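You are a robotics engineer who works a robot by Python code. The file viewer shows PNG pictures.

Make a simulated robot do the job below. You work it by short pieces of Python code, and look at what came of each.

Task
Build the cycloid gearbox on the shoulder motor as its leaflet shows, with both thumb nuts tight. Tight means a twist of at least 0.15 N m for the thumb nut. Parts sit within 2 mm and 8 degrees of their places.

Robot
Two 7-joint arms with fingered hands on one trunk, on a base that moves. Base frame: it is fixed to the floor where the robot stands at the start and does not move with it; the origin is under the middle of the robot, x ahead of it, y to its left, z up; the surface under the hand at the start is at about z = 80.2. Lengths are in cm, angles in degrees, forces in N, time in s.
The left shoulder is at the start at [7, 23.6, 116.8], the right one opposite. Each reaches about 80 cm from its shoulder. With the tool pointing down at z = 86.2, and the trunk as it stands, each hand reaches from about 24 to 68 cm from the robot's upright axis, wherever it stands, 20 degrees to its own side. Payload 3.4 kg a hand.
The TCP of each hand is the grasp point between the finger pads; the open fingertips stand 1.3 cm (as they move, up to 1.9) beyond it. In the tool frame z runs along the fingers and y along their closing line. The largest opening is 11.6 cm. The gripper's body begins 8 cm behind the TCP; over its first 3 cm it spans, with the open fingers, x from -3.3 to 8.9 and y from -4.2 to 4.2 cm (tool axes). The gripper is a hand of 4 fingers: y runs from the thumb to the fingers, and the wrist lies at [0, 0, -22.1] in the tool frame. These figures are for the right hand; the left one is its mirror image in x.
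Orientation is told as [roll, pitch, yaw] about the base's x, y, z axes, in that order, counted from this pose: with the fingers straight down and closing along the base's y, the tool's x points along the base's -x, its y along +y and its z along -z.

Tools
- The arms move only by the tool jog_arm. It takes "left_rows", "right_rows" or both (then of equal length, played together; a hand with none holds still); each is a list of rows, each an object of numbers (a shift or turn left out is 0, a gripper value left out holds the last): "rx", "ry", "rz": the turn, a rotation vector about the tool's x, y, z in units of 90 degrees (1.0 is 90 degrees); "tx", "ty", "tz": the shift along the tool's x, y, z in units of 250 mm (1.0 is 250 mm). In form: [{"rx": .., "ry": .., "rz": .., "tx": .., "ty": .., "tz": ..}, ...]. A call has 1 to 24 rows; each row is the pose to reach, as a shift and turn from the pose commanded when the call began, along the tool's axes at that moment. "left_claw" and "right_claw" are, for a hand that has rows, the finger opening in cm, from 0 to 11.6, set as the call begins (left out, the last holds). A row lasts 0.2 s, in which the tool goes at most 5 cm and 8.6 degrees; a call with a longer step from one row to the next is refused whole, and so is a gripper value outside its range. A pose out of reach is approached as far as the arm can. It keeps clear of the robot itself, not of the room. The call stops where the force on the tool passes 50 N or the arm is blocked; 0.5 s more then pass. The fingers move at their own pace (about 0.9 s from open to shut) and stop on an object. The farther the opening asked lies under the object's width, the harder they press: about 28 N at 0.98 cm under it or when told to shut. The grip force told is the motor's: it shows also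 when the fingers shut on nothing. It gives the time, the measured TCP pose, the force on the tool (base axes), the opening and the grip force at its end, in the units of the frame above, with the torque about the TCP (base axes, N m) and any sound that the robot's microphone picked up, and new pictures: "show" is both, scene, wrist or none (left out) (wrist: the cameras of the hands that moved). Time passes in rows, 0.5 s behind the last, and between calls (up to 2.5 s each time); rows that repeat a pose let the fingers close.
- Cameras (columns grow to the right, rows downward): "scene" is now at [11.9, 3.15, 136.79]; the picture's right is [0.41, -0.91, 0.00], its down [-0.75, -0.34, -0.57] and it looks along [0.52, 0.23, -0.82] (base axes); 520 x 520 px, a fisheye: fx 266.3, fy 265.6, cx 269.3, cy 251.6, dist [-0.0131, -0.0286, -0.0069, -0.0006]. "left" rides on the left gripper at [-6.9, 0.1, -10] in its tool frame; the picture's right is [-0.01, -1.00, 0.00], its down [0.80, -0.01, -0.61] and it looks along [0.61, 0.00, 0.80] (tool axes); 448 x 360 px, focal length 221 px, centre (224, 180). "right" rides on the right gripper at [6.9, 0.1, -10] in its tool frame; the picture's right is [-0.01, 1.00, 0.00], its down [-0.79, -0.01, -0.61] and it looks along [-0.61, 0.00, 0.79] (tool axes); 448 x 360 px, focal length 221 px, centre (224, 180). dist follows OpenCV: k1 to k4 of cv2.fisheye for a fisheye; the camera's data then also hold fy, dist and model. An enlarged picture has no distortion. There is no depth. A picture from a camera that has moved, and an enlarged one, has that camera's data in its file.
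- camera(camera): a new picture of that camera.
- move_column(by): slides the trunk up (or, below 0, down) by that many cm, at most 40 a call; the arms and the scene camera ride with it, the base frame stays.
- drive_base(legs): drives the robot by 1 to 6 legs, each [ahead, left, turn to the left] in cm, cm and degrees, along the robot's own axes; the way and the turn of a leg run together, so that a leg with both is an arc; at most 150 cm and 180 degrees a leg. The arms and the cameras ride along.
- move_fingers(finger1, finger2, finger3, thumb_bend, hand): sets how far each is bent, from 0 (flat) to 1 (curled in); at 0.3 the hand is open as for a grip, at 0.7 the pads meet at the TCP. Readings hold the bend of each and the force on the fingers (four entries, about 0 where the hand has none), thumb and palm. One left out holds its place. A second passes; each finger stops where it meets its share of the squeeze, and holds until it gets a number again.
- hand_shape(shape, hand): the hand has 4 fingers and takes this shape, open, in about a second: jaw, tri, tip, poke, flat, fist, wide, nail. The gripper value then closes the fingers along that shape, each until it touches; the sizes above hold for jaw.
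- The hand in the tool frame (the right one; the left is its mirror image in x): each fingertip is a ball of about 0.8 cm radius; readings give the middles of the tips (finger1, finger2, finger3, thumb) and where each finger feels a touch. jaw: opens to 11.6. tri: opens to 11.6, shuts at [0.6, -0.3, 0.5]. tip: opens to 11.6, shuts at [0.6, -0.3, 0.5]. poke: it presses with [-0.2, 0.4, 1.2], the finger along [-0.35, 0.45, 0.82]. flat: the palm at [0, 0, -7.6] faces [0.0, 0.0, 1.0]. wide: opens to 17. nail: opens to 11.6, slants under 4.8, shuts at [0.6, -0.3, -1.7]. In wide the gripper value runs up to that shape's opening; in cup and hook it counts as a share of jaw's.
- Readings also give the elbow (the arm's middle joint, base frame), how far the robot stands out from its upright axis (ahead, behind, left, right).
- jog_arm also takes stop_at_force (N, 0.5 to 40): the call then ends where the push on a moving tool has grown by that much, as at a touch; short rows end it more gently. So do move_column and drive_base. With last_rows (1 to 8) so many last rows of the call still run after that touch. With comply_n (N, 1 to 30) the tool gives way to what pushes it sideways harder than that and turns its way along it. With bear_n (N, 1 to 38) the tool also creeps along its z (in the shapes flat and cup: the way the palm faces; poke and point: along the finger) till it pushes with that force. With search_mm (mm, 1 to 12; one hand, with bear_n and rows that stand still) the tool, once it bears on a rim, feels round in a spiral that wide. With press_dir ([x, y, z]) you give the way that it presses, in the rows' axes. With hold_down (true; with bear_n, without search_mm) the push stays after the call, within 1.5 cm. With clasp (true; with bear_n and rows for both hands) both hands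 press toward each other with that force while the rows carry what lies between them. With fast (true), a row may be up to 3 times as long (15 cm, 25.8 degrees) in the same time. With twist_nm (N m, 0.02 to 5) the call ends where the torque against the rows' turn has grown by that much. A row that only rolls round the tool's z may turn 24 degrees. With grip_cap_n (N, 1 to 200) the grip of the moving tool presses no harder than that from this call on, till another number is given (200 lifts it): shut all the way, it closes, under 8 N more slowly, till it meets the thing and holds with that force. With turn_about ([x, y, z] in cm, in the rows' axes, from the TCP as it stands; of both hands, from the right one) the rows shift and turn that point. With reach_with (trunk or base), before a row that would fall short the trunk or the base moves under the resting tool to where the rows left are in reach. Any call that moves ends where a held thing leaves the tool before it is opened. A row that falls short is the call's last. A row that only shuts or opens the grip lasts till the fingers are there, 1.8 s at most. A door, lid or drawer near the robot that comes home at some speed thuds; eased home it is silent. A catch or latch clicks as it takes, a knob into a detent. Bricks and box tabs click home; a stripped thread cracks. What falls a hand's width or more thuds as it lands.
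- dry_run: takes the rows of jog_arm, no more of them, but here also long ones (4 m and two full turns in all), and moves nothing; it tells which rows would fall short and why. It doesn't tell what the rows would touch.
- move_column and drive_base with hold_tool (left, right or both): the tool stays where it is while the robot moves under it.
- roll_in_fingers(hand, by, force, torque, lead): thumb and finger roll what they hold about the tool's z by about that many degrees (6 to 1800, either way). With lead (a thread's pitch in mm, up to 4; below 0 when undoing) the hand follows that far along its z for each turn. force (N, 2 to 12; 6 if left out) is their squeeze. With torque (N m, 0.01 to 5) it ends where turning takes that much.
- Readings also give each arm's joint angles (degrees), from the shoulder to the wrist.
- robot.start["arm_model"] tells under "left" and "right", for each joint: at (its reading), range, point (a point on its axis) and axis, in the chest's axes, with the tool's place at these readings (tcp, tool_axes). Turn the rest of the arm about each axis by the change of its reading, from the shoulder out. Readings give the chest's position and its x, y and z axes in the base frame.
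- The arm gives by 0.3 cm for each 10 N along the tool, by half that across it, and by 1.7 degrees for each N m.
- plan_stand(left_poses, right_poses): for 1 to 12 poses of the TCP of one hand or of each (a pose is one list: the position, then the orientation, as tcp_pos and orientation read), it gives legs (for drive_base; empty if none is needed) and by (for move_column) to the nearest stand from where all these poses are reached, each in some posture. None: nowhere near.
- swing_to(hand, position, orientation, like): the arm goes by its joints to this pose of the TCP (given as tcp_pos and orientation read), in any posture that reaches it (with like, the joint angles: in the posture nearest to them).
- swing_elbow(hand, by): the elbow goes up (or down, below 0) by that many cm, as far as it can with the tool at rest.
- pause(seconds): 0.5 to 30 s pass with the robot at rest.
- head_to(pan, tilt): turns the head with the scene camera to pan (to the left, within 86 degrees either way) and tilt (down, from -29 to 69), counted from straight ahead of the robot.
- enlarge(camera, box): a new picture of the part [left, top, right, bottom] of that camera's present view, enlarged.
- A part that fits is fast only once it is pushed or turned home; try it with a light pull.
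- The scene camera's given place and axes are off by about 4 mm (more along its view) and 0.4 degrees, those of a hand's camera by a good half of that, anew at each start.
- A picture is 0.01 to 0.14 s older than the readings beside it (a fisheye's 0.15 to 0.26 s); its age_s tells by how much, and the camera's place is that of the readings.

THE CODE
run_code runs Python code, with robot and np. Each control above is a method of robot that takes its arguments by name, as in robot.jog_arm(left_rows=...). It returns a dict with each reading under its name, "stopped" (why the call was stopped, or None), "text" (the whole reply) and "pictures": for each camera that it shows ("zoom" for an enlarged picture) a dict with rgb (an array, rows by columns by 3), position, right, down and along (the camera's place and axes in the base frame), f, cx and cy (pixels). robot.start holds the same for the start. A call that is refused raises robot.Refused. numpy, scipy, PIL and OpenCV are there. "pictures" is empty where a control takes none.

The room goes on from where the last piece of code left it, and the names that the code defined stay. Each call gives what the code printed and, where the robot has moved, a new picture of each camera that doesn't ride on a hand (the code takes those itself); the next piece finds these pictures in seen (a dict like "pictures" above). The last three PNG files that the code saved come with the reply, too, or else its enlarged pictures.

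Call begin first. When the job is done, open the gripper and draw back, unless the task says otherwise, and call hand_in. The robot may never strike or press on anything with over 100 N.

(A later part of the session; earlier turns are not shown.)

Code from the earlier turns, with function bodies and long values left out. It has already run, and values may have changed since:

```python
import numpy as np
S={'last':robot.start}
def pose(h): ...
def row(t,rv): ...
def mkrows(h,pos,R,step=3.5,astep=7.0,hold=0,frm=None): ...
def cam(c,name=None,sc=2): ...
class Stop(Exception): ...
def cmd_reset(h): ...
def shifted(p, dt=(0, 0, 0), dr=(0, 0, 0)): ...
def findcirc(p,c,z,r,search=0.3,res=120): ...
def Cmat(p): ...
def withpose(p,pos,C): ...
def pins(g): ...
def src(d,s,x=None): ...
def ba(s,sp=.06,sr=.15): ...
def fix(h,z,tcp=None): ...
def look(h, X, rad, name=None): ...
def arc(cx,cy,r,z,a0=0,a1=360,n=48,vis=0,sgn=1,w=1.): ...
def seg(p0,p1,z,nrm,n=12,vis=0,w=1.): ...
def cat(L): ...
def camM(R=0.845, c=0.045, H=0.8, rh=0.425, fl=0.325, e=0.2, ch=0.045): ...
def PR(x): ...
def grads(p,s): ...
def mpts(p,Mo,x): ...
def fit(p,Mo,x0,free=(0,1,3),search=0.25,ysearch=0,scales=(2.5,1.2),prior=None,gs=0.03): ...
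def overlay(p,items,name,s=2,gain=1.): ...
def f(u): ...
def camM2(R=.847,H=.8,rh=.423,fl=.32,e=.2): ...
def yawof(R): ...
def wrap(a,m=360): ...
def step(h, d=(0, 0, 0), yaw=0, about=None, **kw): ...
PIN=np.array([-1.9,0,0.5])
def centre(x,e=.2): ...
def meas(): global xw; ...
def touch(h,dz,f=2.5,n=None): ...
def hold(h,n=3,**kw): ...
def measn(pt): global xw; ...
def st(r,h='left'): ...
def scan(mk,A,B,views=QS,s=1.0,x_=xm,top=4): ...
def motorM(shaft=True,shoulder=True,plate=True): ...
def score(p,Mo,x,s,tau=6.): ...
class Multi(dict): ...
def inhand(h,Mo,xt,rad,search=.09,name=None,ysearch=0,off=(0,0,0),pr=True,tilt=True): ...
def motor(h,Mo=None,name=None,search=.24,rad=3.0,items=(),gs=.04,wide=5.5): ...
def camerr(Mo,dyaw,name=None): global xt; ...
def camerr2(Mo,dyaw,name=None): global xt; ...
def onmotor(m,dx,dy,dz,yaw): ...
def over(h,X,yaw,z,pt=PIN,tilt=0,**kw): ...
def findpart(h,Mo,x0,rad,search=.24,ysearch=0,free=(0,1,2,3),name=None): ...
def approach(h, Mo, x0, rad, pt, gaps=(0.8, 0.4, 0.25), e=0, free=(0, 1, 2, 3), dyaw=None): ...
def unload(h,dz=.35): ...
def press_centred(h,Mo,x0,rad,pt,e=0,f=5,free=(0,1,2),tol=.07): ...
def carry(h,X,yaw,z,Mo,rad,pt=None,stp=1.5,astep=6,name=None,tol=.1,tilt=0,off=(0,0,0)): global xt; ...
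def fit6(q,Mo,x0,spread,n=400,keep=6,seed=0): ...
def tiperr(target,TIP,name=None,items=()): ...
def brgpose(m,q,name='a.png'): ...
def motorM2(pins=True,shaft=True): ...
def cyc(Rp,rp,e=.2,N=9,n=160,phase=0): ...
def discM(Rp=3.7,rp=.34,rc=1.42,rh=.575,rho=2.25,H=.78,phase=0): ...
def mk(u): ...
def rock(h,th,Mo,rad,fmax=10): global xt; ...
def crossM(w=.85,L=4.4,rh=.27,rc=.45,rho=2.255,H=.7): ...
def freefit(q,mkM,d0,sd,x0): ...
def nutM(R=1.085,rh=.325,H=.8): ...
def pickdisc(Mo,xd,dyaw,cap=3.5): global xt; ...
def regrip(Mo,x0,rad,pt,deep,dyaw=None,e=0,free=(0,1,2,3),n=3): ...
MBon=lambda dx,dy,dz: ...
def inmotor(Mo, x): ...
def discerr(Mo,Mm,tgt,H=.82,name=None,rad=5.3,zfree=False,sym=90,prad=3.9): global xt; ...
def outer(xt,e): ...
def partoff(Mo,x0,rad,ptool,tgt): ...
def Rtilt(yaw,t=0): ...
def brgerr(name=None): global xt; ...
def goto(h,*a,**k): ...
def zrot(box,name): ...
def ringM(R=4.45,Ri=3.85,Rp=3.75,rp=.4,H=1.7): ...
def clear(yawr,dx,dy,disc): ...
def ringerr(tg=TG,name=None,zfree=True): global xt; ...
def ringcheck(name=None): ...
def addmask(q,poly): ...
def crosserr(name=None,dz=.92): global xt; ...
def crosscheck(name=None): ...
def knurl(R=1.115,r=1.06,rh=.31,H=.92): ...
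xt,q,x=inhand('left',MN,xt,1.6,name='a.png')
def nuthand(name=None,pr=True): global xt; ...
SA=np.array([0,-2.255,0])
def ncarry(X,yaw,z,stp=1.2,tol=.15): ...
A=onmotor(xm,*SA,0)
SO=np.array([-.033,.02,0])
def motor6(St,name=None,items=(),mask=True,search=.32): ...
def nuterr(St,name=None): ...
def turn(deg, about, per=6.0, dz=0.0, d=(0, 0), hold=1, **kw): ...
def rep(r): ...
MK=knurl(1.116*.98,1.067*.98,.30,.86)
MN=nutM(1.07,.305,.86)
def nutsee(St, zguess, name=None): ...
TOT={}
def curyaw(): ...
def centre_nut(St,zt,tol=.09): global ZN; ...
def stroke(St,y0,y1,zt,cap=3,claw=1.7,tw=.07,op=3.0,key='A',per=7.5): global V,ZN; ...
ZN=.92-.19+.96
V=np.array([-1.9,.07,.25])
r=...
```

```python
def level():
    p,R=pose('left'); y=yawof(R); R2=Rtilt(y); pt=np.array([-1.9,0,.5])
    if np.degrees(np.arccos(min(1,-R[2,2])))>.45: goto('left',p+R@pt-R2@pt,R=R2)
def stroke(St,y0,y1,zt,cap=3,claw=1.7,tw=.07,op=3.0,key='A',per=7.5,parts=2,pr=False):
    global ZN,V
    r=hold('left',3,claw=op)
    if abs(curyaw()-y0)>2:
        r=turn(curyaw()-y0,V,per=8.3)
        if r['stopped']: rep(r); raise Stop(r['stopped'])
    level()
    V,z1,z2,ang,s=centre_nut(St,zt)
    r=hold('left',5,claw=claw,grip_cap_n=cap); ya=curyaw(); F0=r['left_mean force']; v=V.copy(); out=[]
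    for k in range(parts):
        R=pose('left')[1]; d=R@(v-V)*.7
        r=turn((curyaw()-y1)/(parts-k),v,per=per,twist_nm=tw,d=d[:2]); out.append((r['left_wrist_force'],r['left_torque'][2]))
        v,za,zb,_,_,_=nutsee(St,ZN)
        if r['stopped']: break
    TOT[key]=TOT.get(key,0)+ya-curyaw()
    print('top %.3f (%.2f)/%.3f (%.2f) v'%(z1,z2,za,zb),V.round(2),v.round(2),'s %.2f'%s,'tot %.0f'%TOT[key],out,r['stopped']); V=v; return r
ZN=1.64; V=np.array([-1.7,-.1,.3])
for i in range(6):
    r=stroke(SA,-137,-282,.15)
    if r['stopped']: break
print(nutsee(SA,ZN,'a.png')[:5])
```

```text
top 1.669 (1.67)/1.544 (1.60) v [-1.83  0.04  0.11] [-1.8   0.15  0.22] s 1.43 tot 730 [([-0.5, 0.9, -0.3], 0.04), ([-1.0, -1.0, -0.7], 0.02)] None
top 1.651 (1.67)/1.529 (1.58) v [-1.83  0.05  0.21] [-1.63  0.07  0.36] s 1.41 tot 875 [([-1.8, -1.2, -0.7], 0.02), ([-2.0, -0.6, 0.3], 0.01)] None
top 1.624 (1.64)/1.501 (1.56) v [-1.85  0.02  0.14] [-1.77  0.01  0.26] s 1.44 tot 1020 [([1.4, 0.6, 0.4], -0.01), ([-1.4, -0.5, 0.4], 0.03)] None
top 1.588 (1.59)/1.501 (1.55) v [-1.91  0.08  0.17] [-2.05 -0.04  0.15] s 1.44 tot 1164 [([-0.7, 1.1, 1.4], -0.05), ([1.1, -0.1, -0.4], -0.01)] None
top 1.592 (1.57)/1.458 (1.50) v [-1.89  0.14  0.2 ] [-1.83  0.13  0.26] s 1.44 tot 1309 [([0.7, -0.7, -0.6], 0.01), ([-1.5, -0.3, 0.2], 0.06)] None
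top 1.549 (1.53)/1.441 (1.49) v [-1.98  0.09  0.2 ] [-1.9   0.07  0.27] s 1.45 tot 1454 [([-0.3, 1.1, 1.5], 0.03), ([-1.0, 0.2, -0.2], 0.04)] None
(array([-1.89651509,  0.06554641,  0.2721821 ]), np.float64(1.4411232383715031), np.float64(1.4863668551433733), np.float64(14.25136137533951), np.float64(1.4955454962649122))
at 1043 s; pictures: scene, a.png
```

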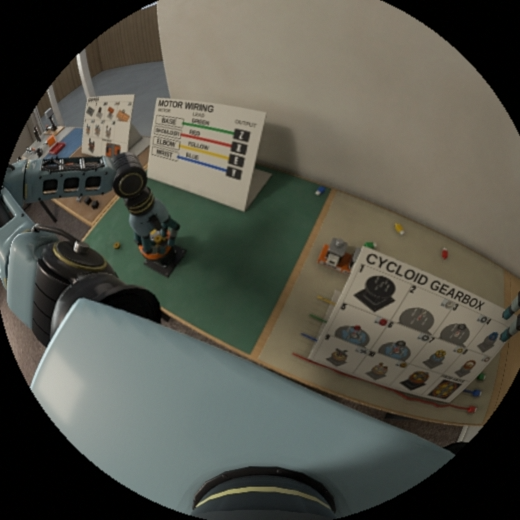

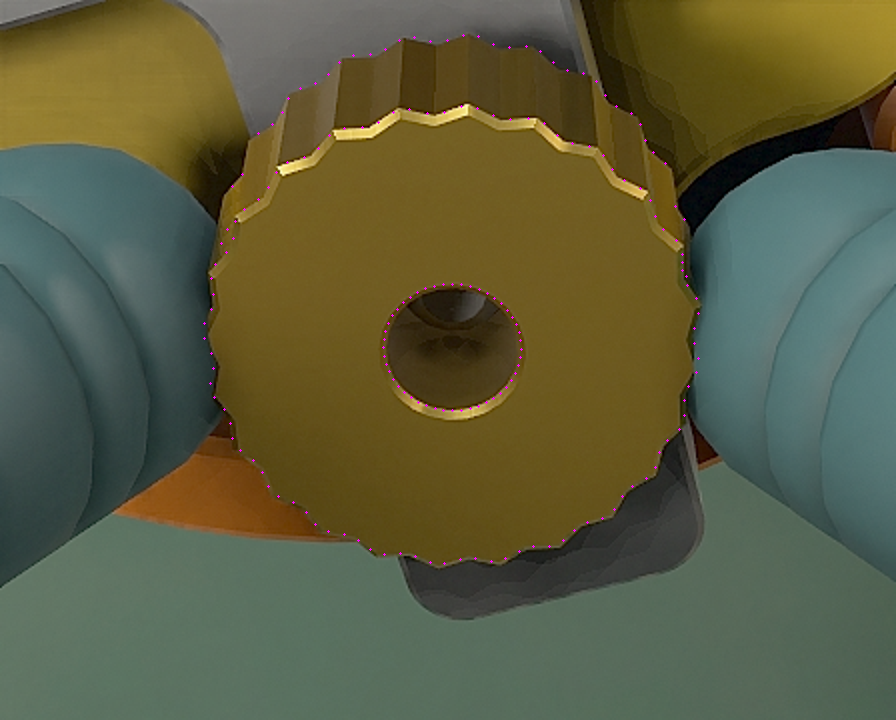

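```python
for i in range(7):
    r=stroke(SA,-137,-282,max(.15,1.52-(ZN+.03-.10)))
    if r['stopped']: break
print(nutsee(SA,ZN,'a.png')[:5])
```

```text
top 1.525 (1.52)/1.424 (1.48) v [-1.91  0.02  0.21] [-1.86 -0.02  0.33] s 1.43 tot 1599 [([0.2, 1.7, 0.4], 0.01), ([0.3, 0.0, -0.2], 0.02)] None
top 1.509 (1.50)/1.378 (1.42) v [-1.94 -0.07  0.19] [-1.78  0.11  0.39] s 1.44 tot 1744 [([-0.6, 1.9, 1.4], 0.03), ([-2.4, -0.4, 0.1], 0.08)] None
top 1.502 (1.49)/1.370 (1.42) v [-1.85  0.06  0.2 ] [-1.9   0.01  0.27] s 1.45 tot 1889 [([0.4, 0.7, -0.2], 0.0), ([0.7, 0.3, 0.5], -0.01)] None
top 1.467 (1.46)/1.361 (1.40) v [-1.91  0.06  0.17] [-1.61  0.02  0.37] s 1.45 tot 2034 [([1.2, 0.0, -0.9], 0.07), ([-0.4, 1.5, -0.1], 0.02)] None
top 1.459 (1.45)/1.362 (1.42) v [-1.84  0.01  0.18] [-1.61  0.04  0.14] s 1.44 tot 2179 [([0.3, -0.4, 4.0], 0.04), ([-1.7, 1.0, -0.6], 0.04)] None
top 1.469 (1.46)/1.453 (1.44) v [-1.95  0.01  0.19] [-2.09 -0.    0.2 ] s 1.44 tot 2188 [([1.5, 0.0, 1.5], -0.03)] stopped in row 4 (left hand): the torque grew by the amount asked; the commanded pose is now the measured one
(array([-2.0974448 , -0.00182526,  0.18046093]), np.float64(1.446821266055295), np.float64(1.4297492817666182), np.float64(9.44729099406371), np.float64(1.4285733351669516))
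at 1121 s; pictures: scene, a.png
```

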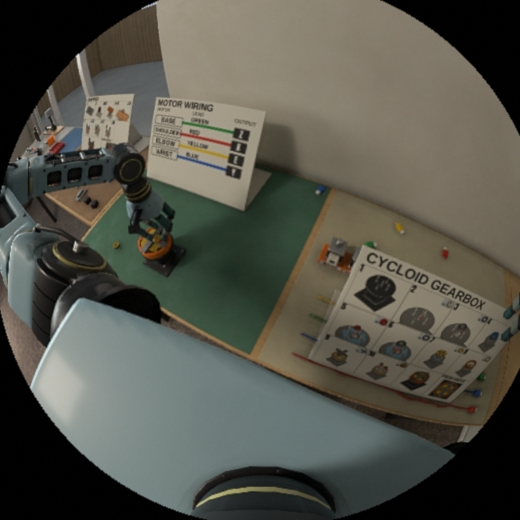

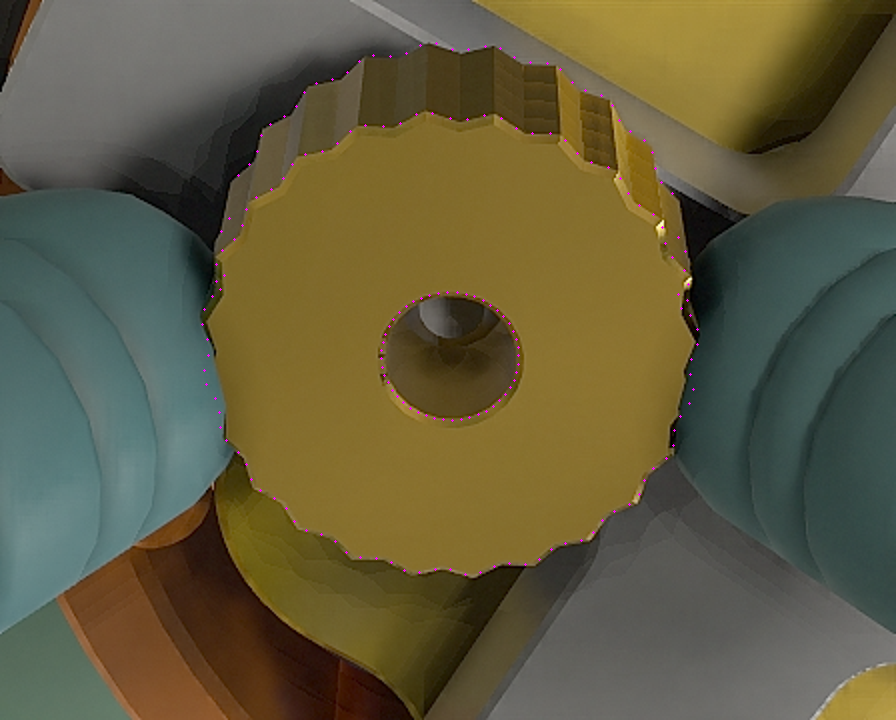

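```python
print(S['last']['left_tcp_pos'],S['last']['left_touch'])
def twist(n=4):
    L=[]
    for i in range(n):
        r=hold('left',1); p,R=pose('left'); F=np.array(r['left_wrist_force']); T=np.array(r['left_torque'])
        L.append(np.r_[F,T[2]+np.cross(-(R@V)/100,F)[2]])
    L=np.array(L); return L.mean(0)
r=hold('left',3,claw=3.0); step('left',[0,0,.2]); r=turn(curyaw()+242,[-2.0,0,.3],per=8.3); level()
V,z1,z2,ang,s=centre_nut(SA,.05,tol=.06); print(V.round(2),z1,z2,ang); print('free',twist().round(3))
r=hold('left',6,claw=1.3,grip_cap_n=12); st(r); print('shut',twist().round(3))
for i in range(4):
    r=turn(4,V,per=2,twist_nm=.15); v,z1,z2,ang,s,_=nutsee(SA,ZN)
    print('yaw',curyaw(),'nut ang %.1f top %.2f %.2f'%(ang,z1,z2),v.round(2),twist().round(3),r['stopped'])
    if r['stopped']: break
nutsee(SA,ZN,'a.png');
```

```text
[34.56, 47.54, 91.26] [[-1.98, 1.31, 0.74], None, None, [-1.91, -1.21, 0.55]]
[-1.93  0.09  0.12] 1.3886596066399193 1.4469229929120786 9.205719128162428
free [ 0.1   -0.2    0.275  0.002]
z 90.97 Fz [-0.58, 0.0, -0.1] w 1.53 gf 7.5 ff [8.5, 0.0, 0.0, 0.0, 8.0, 0.0] 
   tips [[-1.95, 1.62, 0.45], [1.88, 0.54, 0.18], [1.92, -0.54, 0.07], [-1.93, -1.69, 0.44]] 
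   touch [[-1.87, 1.09, 0.43], None, None, [-1.81, -0.98, 0.42]]
shut [-0.4  -0.1   0.75 -0.  ]
yaw -245.7 nut ang 8.8 top 1.39 1.44 [-1.95  0.11  0.1 ] [-2.475 -0.275 -0.225  0.027] None
yaw -249.8 nut ang 7.6 top 1.39 1.44 [-1.98  0.07  0.07] [-0.475 -0.725  0.525  0.046] None
yaw -253.8 nut ang 4.8 top 1.38 1.43 [-1.97  0.07  0.08] [-0.425 -2.025  0.1    0.057] None
yaw -257.6 nut ang 4.8 top 1.37 1.44 [-2.01  0.06  0.07] [-0.975 -2.725  0.2    0.033] None
at 1152 s; pictures: scene, a.png
```

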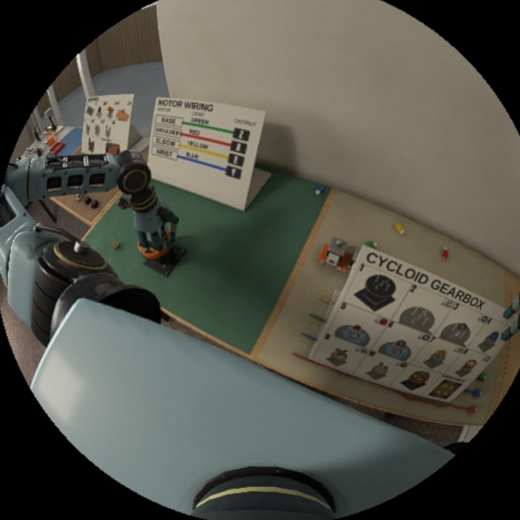

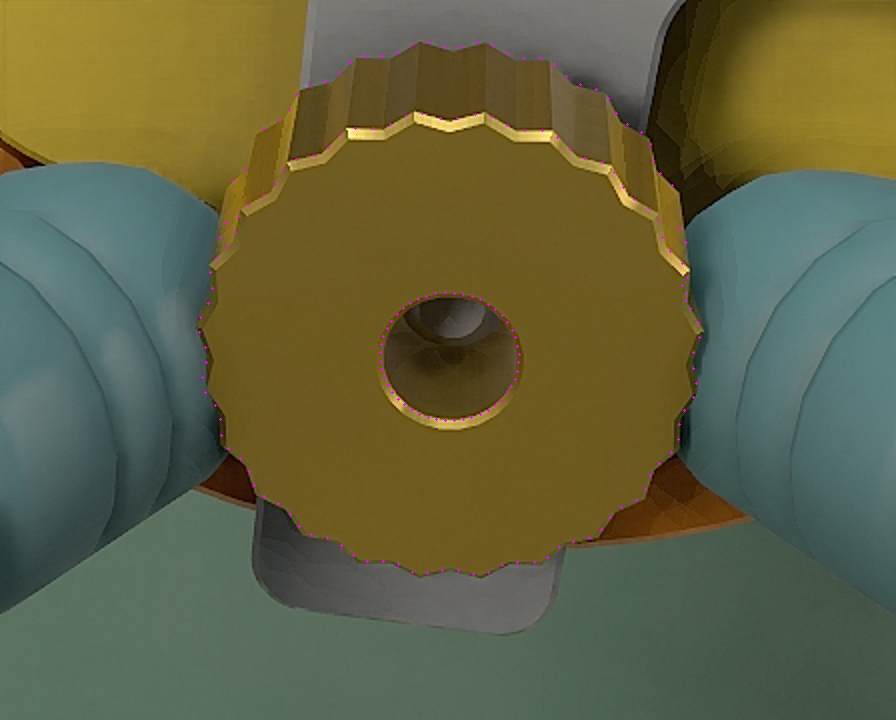

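```python
r=hold('left',4,claw=3.0); step('left',[0,0,3.5],step=1)
r=goto('left',[40,40,95],[0,0,-170],cl=7); r=goto('left',[42,37.5,94],[0,0,-50])
R=Rtilt(-50,45)
t,rv,n=mkrows('left',np.array([40.5,37.5,88.8]),R); print(robot.dry_run(left_rows=[row(t*(i+1)/n,rv*(i+1)/n) for i in range(n)])['text'])
r=goto('left',[41.5,36.5,92],R=R); print(r['left_elbow'],r['left_joint angles'])
r=goto('left',[39.8,38,88.8],R=R,step=1,stop_at_force=5); print(r['left_elbow'],r['left_joint angles'])
p=cam('left','l.png'); print(p['position']); q=look('left',A[:3]+[0,0,.5],2.5,'a.png')
```

```text
every row is in reach
left fingertips at the last pose, as now bent (base frame): [[44.4, 39.5, 87.3], [42.7, 41.5, 89.9], [36.1, 36.0, 89.9], [37.8, 34.0, 87.3]]
[31.32, 45.06, 118.3] [82.7, 50.2, -104.7, 99.9, 83.0, -115.6, 91.7]
[30.93, 45.62, 119.06] [85.4, 51.5, -114.6, 101.1, 82.8, -107.5, 92.1]
[47.26 28.86 91.01]
at 1167 s; pictures: scene, l.png, a.png
```

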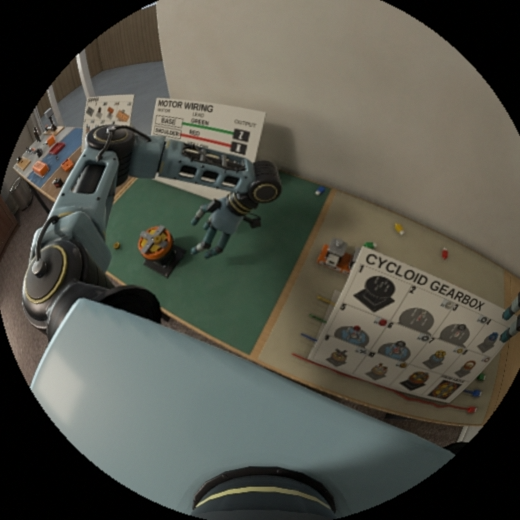

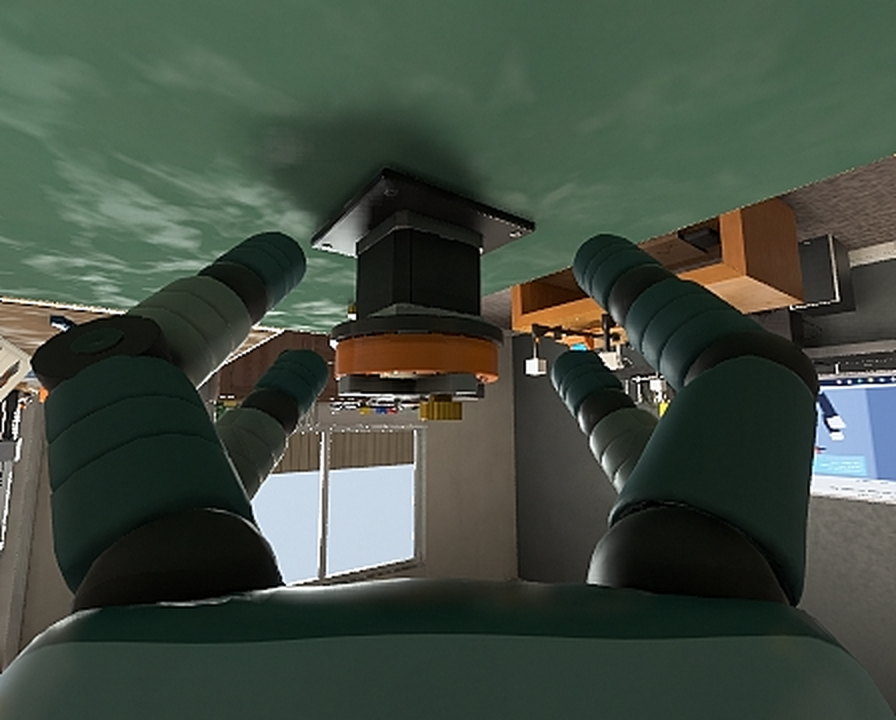

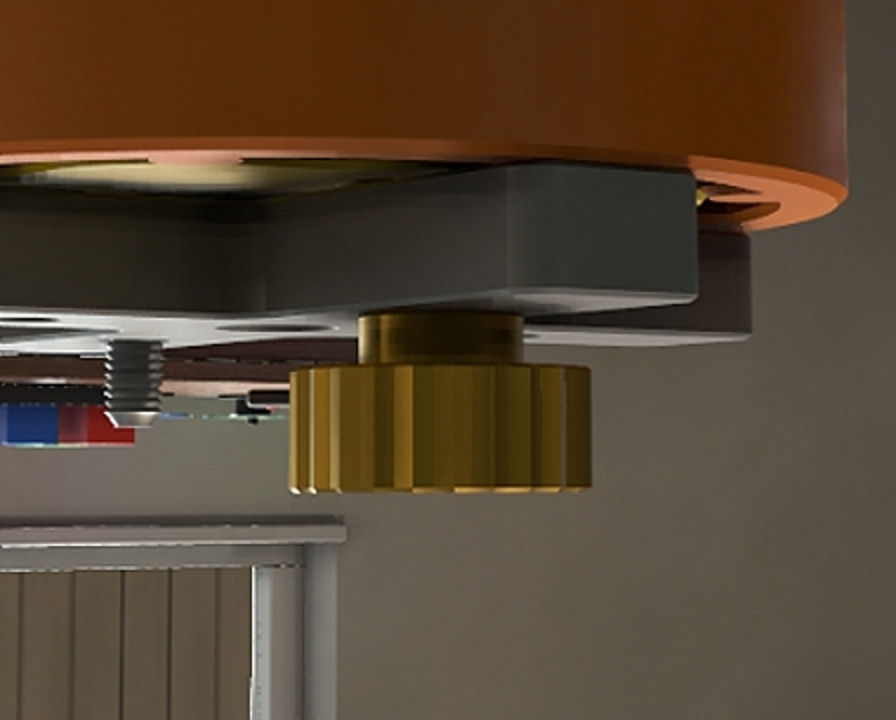

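```python
def from_side_back():
    goto('left',[41.5,36.5,93],R=Rtilt(-50,45),step=1.5); goto('left',[42,37.5,95],[0,0,-50]); 
from_side_back(); goto('left',[38,42,95],[0,0,-170],cl=3.0)
over('left',A,-238,94,pt=PIN); over('left',A,-238,92.6,pt=PIN,step=.7); ZN=1.4
V,z1,z2,ang,s=centre_nut(SA,.05,tol=.06); print(V.round(2),z1,z2,ang); print('free',twist().round(3))
r=hold('left',8,claw=0,grip_cap_n=25); st(r); print('shut',twist().round(3))
def tstep(St,deg,tw):
    r=turn(deg,V,per=2,twist_nm=tw); T0=r['left_torque']; v,z1,z2,ang,s,_=nutsee(St,ZN); t=twist()
    print('yaw',round(curyaw(),1),'nut ang %.1f top %.2f %.2f'%(ang,z1,z2),v.round(2),T0[2],t.round(3),r['left_finger forces'],r['left_fingertips'][0],r['left_fingertips'][3],r['stopped'],[(k,v) for k,v in r.items() if 'sound' in k]); return r,t
for i in range(4):
    r,t=tstep(SA,4,.15)
    if r['stopped'] or t[3]>.22: break
nutsee(SA,ZN,'a.png');
```

```text
[-1.97  0.03  0.05] 1.3934804839645238 1.4492337854974693 4.833386677059743
free [ 1.55  -5.5    2.35  -0.132]
z 91.02 Fz [-0.17, -2.01, 0.49] w 1.18 gf 10.9 ff [10.7, 0.1, 0.0, 0.1, 9.2, 0.0] 
   tips [[-1.96, 1.57, 0.53], [1.89, 0.35, 0.42], [1.95, -0.7, 0.36], [-1.79, -1.61, 0.41]] 
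   touch [[-1.78, 1.08, 0.48], None, None, [-1.86, -1.02, 0.39]]
shut [-0.875 -0.9    0.25   0.008]
yaw -242.2 nut ang 4.5 top 1.38 1.43 [-1.72  0.07 -0.01] 0.07 [-0.175 -2.55   0.05  -0.035] [22.1, 0.1, 0.0, 0.0, 20.9, 0.0] [-1.96, 1.57, 0.53] [-1.77, -1.5, 0.27] None []
yaw -246.1 nut ang 3.9 top 1.38 1.43 [-1.78  0.05 -0.03] 0.07 [-0.2   -0.65   0.125  0.056] [23.5, 0.0, 0.0, 0.1, 22.7, 0.0] [-1.84, 1.61, 0.38] [-1.95, -1.47, 0.32] None []
yaw -250.1 nut ang 13.1 top 1.37 1.41 [-1.74 -0.09  0.01] 0.05 [-0.325 -1.35  -0.275  0.022] [12.1, 0.1, 0.0, 0.0, 11.6, 0.0] [-1.86, 1.53, 0.41] [-1.79, -1.75, 0.43] None []
yaw -254.4 nut ang 10.6 top 1.37 1.41 [-1.74 -0.04 -0.04] 0.06 [0.225 0.15  0.175 0.073] [22.7, 0.1, 0.0, 0.0, 23.1, 0.1] [-1.86, 1.53, 0.41] [-1.83, -1.59, 0.37] None []
at 1201 s; pictures: scene, a.png
```

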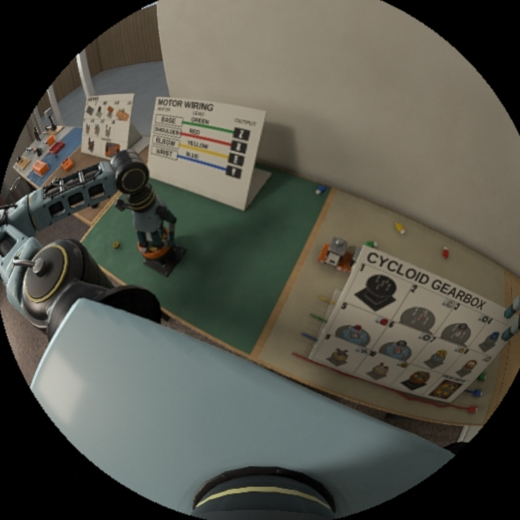

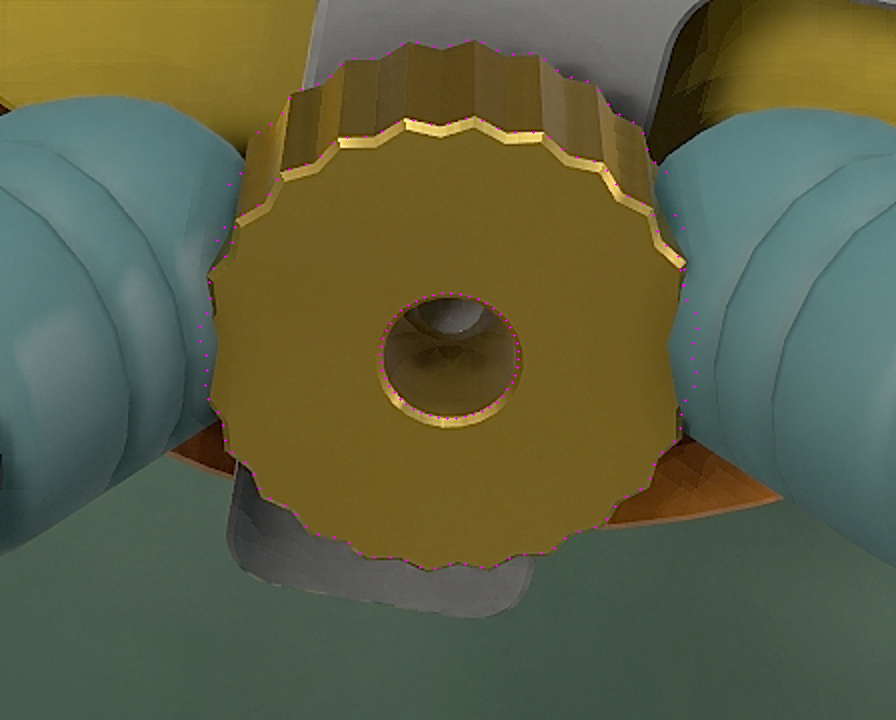

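```python
V=np.array([-1.8,0,0.])
for i in range(4):
    r,t=tstep(SA,7,.15)
    if r['stopped'] or t[3]>.22: break
nutsee(SA,ZN,'a.png');
```

```text
yaw -261.1 nut ang 4.5 top 1.37 1.40 [-1.77 -0.05 -0.03] 0.08 [0.575 0.7   0.125 0.077] [23.0, 0.0, 0.1, 0.0, 23.6, 0.1] [-1.86, 1.53, 0.41] [-1.91, -1.56, 0.19] None []
yaw -268.4 nut ang 10.3 top 1.35 1.39 [-1.73 -0.04 -0.04] 0.09 [-1.1    0.75   0.35   0.041] [23.3, 0.0, 0.0, 0.0, 22.6, 0.0] [-1.86, 1.53, 0.41] [-1.75, -1.61, 0.31] None []
yaw -275.4 nut ang 5.8 top 1.37 1.42 [-1.74 -0.05  0.03] 0.07 [ 2.475 -0.15  -3.45   0.1  ] [21.8, 0.0, 0.1, 0.1, 23.5, 0.0] [-1.86, 1.53, 0.41] [-1.79, -1.63, 0.27] None []
yaw -282.3 nut ang 14.3 top 1.36 1.42 [-1.77 -0.04 -0.  ] 0.11 [ 0.95   1.675 -1.15   0.075] [23.2, 0.0, 0.1, 0.1, 23.8, 0.1] [-1.86, 1.53, 0.41] [-1.79, -1.63, 0.27] None []
at 1222 s; pictures: scene, a.png
```

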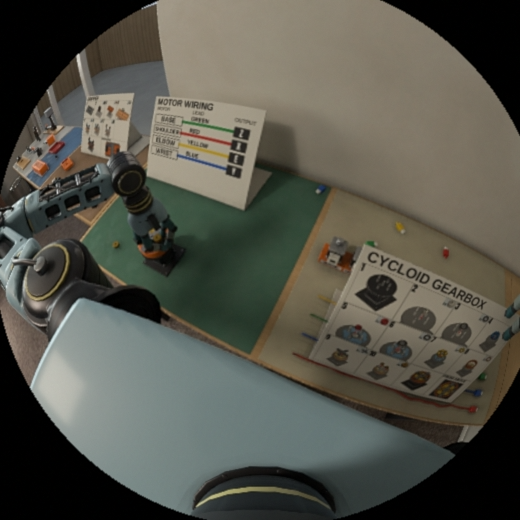

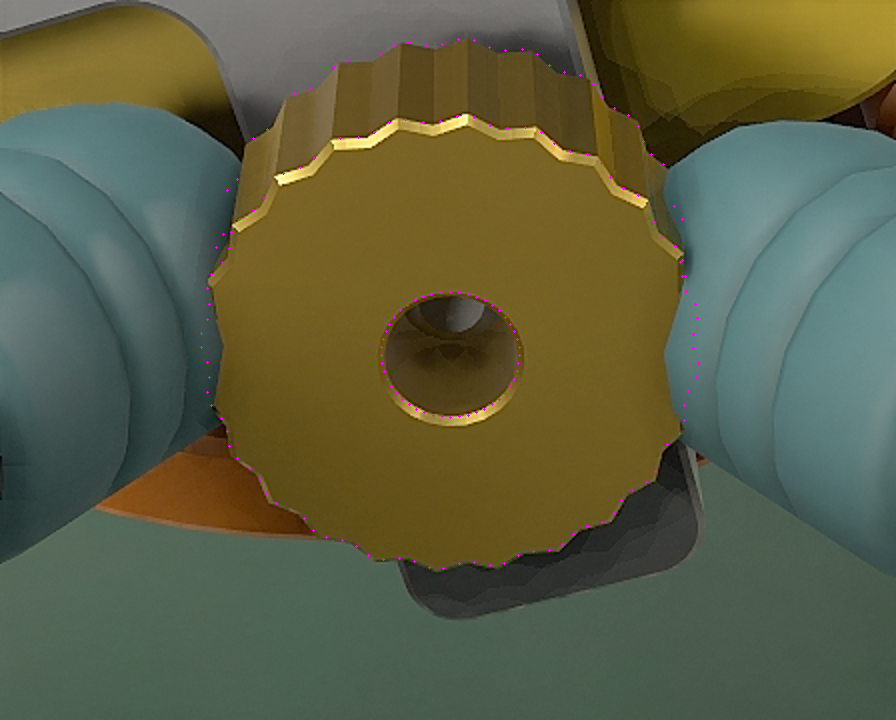

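```python
def tighten(St,y0,y1,zt=.2,goal=.23,stepdeg=10,cap=25):
    global V
    r=hold('left',4,claw=3.0); step('left',[0,0,.25])
    r=turn(curyaw()-y0,V,per=8.3); level()
    V,z1,z2,ang,s=centre_nut(St,zt,tol=.06); print(V.round(2),'top %.2f ang %.1f'%(z1,ang),'free',twist().round(3))
    r=hold('left',8,claw=0,grip_cap_n=cap); r=hold('left',5); print('shut',twist().round(3),r['left_finger forces'])
    while curyaw()-y1>3:
        r,t=tstep(St,min(stepdeg,curyaw()-y1),.3)
        if r['stopped'] or t[3]>goal: return True
    return False
done=tighten(SA,-225,-282); nutsee(SA,ZN,'a.png');
```

```text
[-1.84 -0.01  0.27] top 1.40 ang 15.0 free [-0.4   -1.1    3.85  -0.022]
shut [2.575 1.875 1.    0.055] [21.3, 0.0, 0.1, 0.1, 24.3, 0.0]
yaw -234.8 nut ang 6.3 top 1.38 1.42 [-1.79  0.15  0.18] 0.04 [ 4.    -0.675  1.325  0.106] [22.2, 0.0, 0.0, 0.1, 25.0, 0.0] [-1.92, 1.71, 0.3] [-1.93, -1.33, 0.4] None []
yaw -244.7 nut ang 13.7 top 1.37 1.42 [-1.77  0.13  0.22] 0.06 [4.25  0.05  0.125 0.126] [22.0, 0.0, 0.1, 0.1, 25.2, 0.0] [-1.92, 1.71, 0.3] [-1.93, -1.33, 0.4] None []
yaw -254.7 nut ang 14.2 top 1.36 1.42 [-1.54  0.11  0.2 ] 0.03 [2.6   3.475 0.225 0.1  ] [20.3, 0.1, 0.0, 0.0, 24.3, 0.0] [-1.86, 1.53, 0.29] [-1.93, -1.33, 0.4] None []
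yaw -264.6 nut ang 7.1 top 1.36 1.40 [-1.5   0.1   0.18] 0.06 [0.9   5.4   0.325 0.118] [22.2, 0.1, 0.0, 0.1, 25.5, 0.0] [-1.86, 1.53, 0.29] [-1.93, -1.33, 0.4] None []
yaw -274.9 nut ang 11.4 top 1.35 1.40 [-1.47  0.08  0.19] 0.11 [3.675 5.675 0.275 0.14 ] [20.9, 0.1, 0.0, 0.0, 26.0, 0.1] [-1.86, 1.53, 0.29] [-1.93, -1.33, 0.4] None []
yaw -281.9 nut ang 5.4 top 1.36 1.41 [-1.46  0.07  0.19] 0.08 [5.975 5.375 0.1   0.169] [21.3, 0.1, 0.0, 0.0, 27.4, 0.0] [-1.86, 1.53, 0.29] [-1.93, -1.33, 0.4] None []
at 1261 s; pictures: scene, a.png
```

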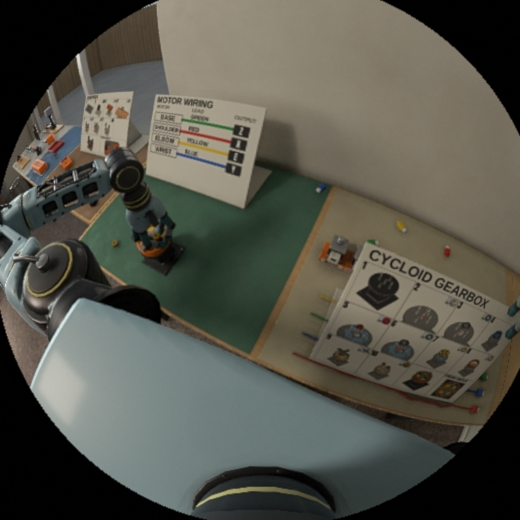

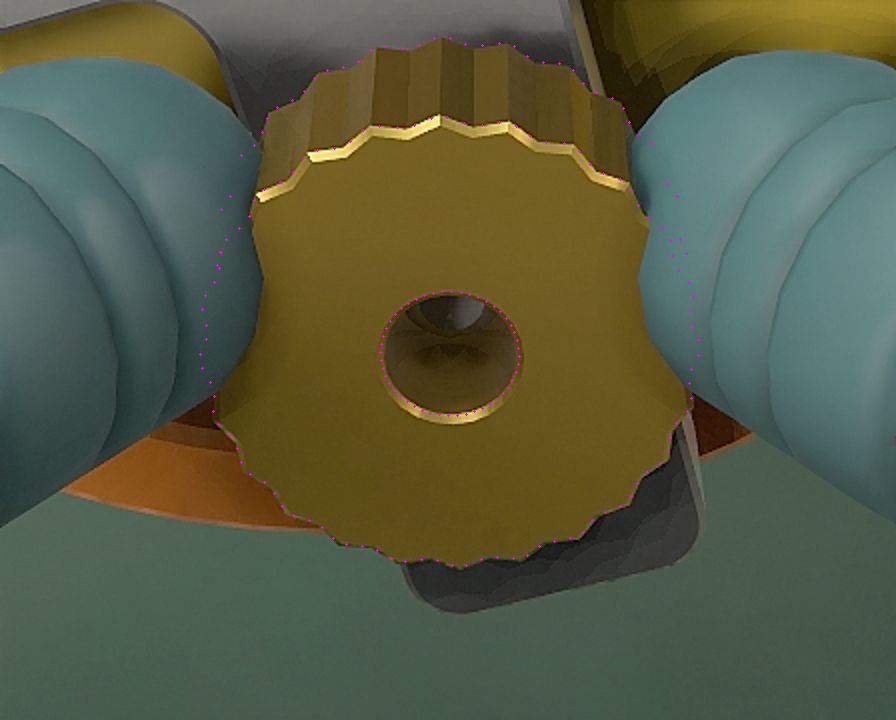

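```python
def twist(n=5,v=None):
    v=V if v is None else v; L=[]
    for i in range(n):
        r=hold('left',1); p,R=pose('left'); F=np.array(r['left_wrist_force']); T=np.array(r['left_torque'])
        L.append(np.r_[F,T[2]+np.cross(-(R@v)/100,F)[2]])
    return np.array(L).mean(0)
def tstep(St,deg,tw):
    global V
    R=pose('left')[1]; d=R@(V-[-1.9,0,V[2]])*[.6,.6,0]; d=d-R[:,1]*(R[:,1]@d)*.5
    r=turn(deg,V,per=2,twist_nm=tw,d=d[:2]); T0=r['left_torque']; V,z1,z2,ang,s,_=nutsee(St,ZN); t=twist()
    print('yaw',round(curyaw(),1),'nut ang %.1f top %.2f %.2f'%(ang,z1,z2),V.round(2),T0[2],t.round(3),r['left_finger forces'],r['stopped'],[(k,v) for k,v in r.items() if 'sound' in k]); return r,t
V=np.array([-1.6,.07,.2])
done=tighten(SA,-246,-282,zt=.12,stepdeg=6); print(done)
if not done: done=tighten(SA,-246,-282,zt=.12,stepdeg=6); print(done)
nutsee(SA,ZN,'a.png');
```

```text
[-1.94 -0.02  0.16] top 1.36 ang 6.8 free [-0.58  -0.3   -0.08  -0.023]
shut [ 0.64  -2.36   0.1    0.049] [22.4, 0.1, 0.1, 0.0, 21.5, 0.0]
yaw -251.8 nut ang 6.8 top 1.37 1.42 [-1.95 -0.04  0.03] 0.11 [-1.34  -2.1    0.72   0.055] [24.7, 0.0, 0.0, 0.0, 22.8, 0.0] None []
yaw -257.7 nut ang 5.8 top 1.36 1.42 [-1.91 -0.02  0.06] 0.17 [-3.3   -2.42   0.     0.115] [24.8, 0.0, 0.0, 0.0, 21.7, 0.0] None []
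yaw -263.8 nut ang 2.1 top 1.35 1.40 [-1.9  -0.05  0.02] 0.22 [-3.24  -1.16   0.92   0.149] [26.6, 0.0, 0.0, 0.0, 23.6, 0.0] None []
yaw -269.6 nut ang 13.9 top 1.35 1.39 [-1.89 -0.07  0.05] 0.23 [-2.76 -0.9  -0.    0.21] [26.1, 0.0, 0.0, 0.0, 23.4, 0.0] None []
yaw -275.6 nut ang 8.6 top 1.37 1.41 [-1.91 -0.07  0.05] 0.23 [-3.54  -2.52   0.42   0.165] [26.4, 0.0, 0.0, 0.0, 22.4, 0.0] None []
yaw -281.6 nut ang 2.6 top 1.35 1.40 [-1.89 -0.07  0.06] 0.21 [-2.68  -2.3    0.1    0.183] [26.2, 0.0, 0.0, 0.0, 23.2, 0.0] None []
False
[-1.94  0.07  0.17] top 1.35 ang 3.2 free [ 0.02   0.     0.22  -0.004]
shut [ 1.34  -0.22   0.24   0.024] [21.8, 0.1, 0.0, 0.0, 23.1, 0.0]
yaw -252.0 nut ang 2.2 top 1.36 1.40 [-1.95  0.09  0.09] 0.06 [ 3.62  -0.7   -0.04   0.115] [22.2, 0.0, 0.1, 0.0, 25.3, 0.0] None []
yaw -257.8 nut ang 14.3 top 1.36 1.40 [-1.93  0.05  0.07] 0.13 [ 3.18 -3.04  0.62  0.2 ] [23.6, 0.0, 0.0, 0.0, 25.5, 0.1] None []
yaw -263.7 nut ang 14.8 top 1.35 1.41 [-2.14 -0.09  0.08] 0.1 [-0.38  -5.34   0.08   0.088] [22.3, 0.0, 0.0, 0.0, 20.0, 0.0] None []
yaw -270.1 nut ang 13.3 top 1.35 1.39 [-2.13 -0.11  0.09] 0.18 [ -0.36  -10.22   -0.1     0.169] [24.8, 0.1, 0.0, 0.0, 22.0, 0.0] None []
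yaw -276.1 nut ang 13.9 top 1.35 1.40 [-1.86 -0.16  0.12] -0.02 [ 2.3   -6.42   0.12   0.057] [21.2, 0.0, 0.0, 0.0, 24.1, 0.0] None []
yaw -282.0 nut ang 13.8 top 1.36 1.40 [-1.8  -0.14  0.16] 0.09 [-0.42  -4.72  -0.36   0.117] [22.6, 0.0, 0.0, 0.0, 23.0, 0.0] None []
False
at 1342 s; pictures: scene, a.png
```

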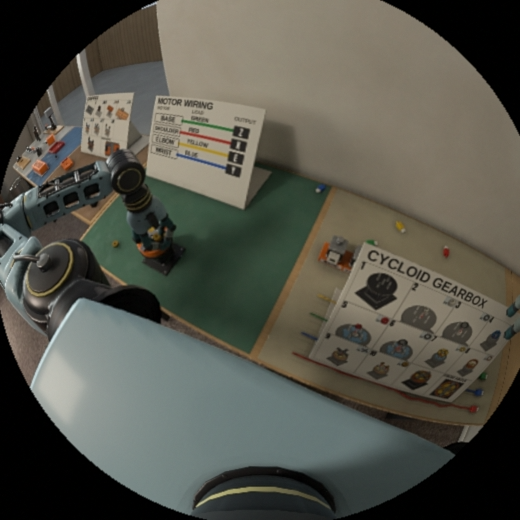

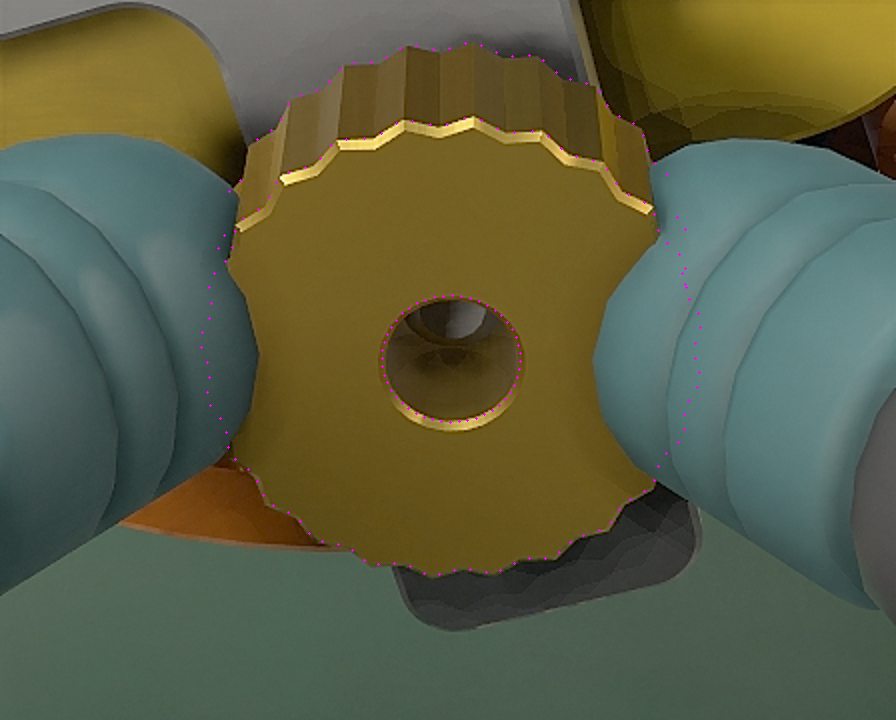

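```python
V=np.array([-1.85,0,.15])
done=tighten(SA,-250,-283,zt=.0,stepdeg=11,goal=.24); print(done)
nutsee(SA,ZN,'a.png');
```

```text
[-1.86 -0.01 -0.02] top 1.36 ang 14.2 free [-0.26  -0.28  -0.06  -0.016]
shut [ 0.36  -0.08   0.3   -0.004] [22.3, 0.0, 0.1, 0.0, 22.9, 0.0]
yaw -260.9 nut ang 11.6 top 1.35 1.40 [-1.89 -0.03 -0.07] 0.15 [ 2.48 -0.9   0.76  0.2 ] [23.6, 0.1, 0.0, 0.0, 25.9, 0.0] None []
yaw -271.6 nut ang 1.3 top 1.35 1.39 [-1.88 -0.06 -0.04] 0.16 [ 1.74 -0.74  0.72  0.21] [23.6, 0.1, 0.0, 0.0, 25.2, 0.0] None []
yaw -283.1 nut ang 11.9 top 1.35 1.41 [-2.13 -0.08 -0.01] 0.07 [-2.3   -6.1   -0.24   0.099] [22.7, 0.0, 0.0, 0.0, 20.9, 0.0] None []
False
at 1368 s; pictures: scene, a.png
```

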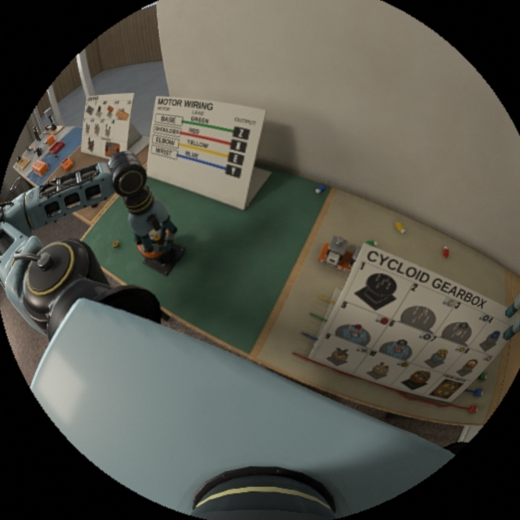

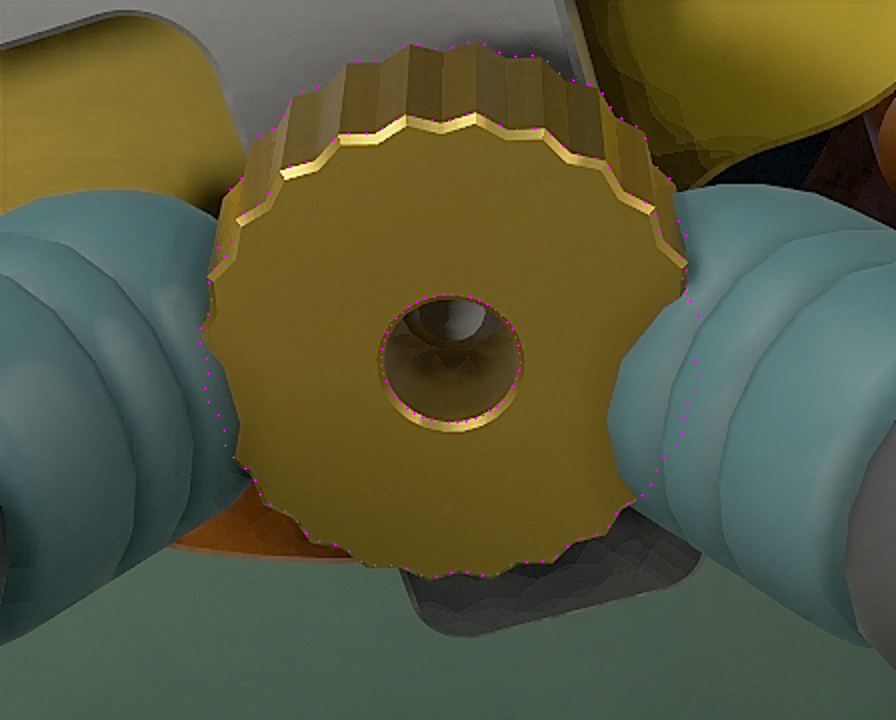

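```python
V=np.array([-2.0,0,.0])
done=tighten(SA,-252,-274,zt=.0,stepdeg=11,goal=.24); print(done)
r=hold('left',4,claw=3.2); step('left',[0,0,1.0],step=.5); print(nutsee(SA,ZN,'a.png')[:5]); step('left',[0,0,2.5],step=1)
r=goto('left',[31,55,95],[0,0,-190]); r=goto('left',[29,63,94],[0,0,-150]); print(r['left_elbow'],r['left_joint angles'])
cam('left','l.png')
xn1,sc,q=findpart('left',MN,np.r_[27.2,66,81.4,0,0,0],2.5,search=1.0,free=(0,1),name='b.png'); print(xn1.round(2),sc)
```

```text
[-1.92  0.09  0.05] top 1.35 ang 11.9 free [ 0.08   0.14  -0.4   -0.008]
shut [ 2.24  -2.04   0.12   0.024] [21.4, 0.0, 0.0, 0.0, 22.8, 0.1]
yaw -262.8 nut ang 11.7 top 1.36 1.41 [-1.92  0.1  -0.03] -0.01 [ 4.1   -2.34  -0.12   0.072] [21.7, 0.0, 0.0, 0.0, 25.5, 0.1] None []
yaw -273.7 nut ang 10.7 top 1.35 1.40 [-1.84  0.1  -0.02] 0.15 [ 2.18   0.8   -0.3    0.222] [23.3, 0.1, 0.0, 0.1, 25.8, 0.0] None []
False
(array([-1.89679428,  0.09028136,  0.91653227]), np.float64(1.3419577644733067), np.float64(1.4126791433485266), np.float64(11.500738374559296), np.float64(1.4892294674083082))
[1.16, 51.46, 122.7] [75.7, 119.9, -88.7, 102.8, 94.3, -77.6, -77.1]
[27.   65.42 81.4   0.    0.    0.  ] 1.616805307052997
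at 1399 s; pictures: scene, a.png, l.png, b.png
```

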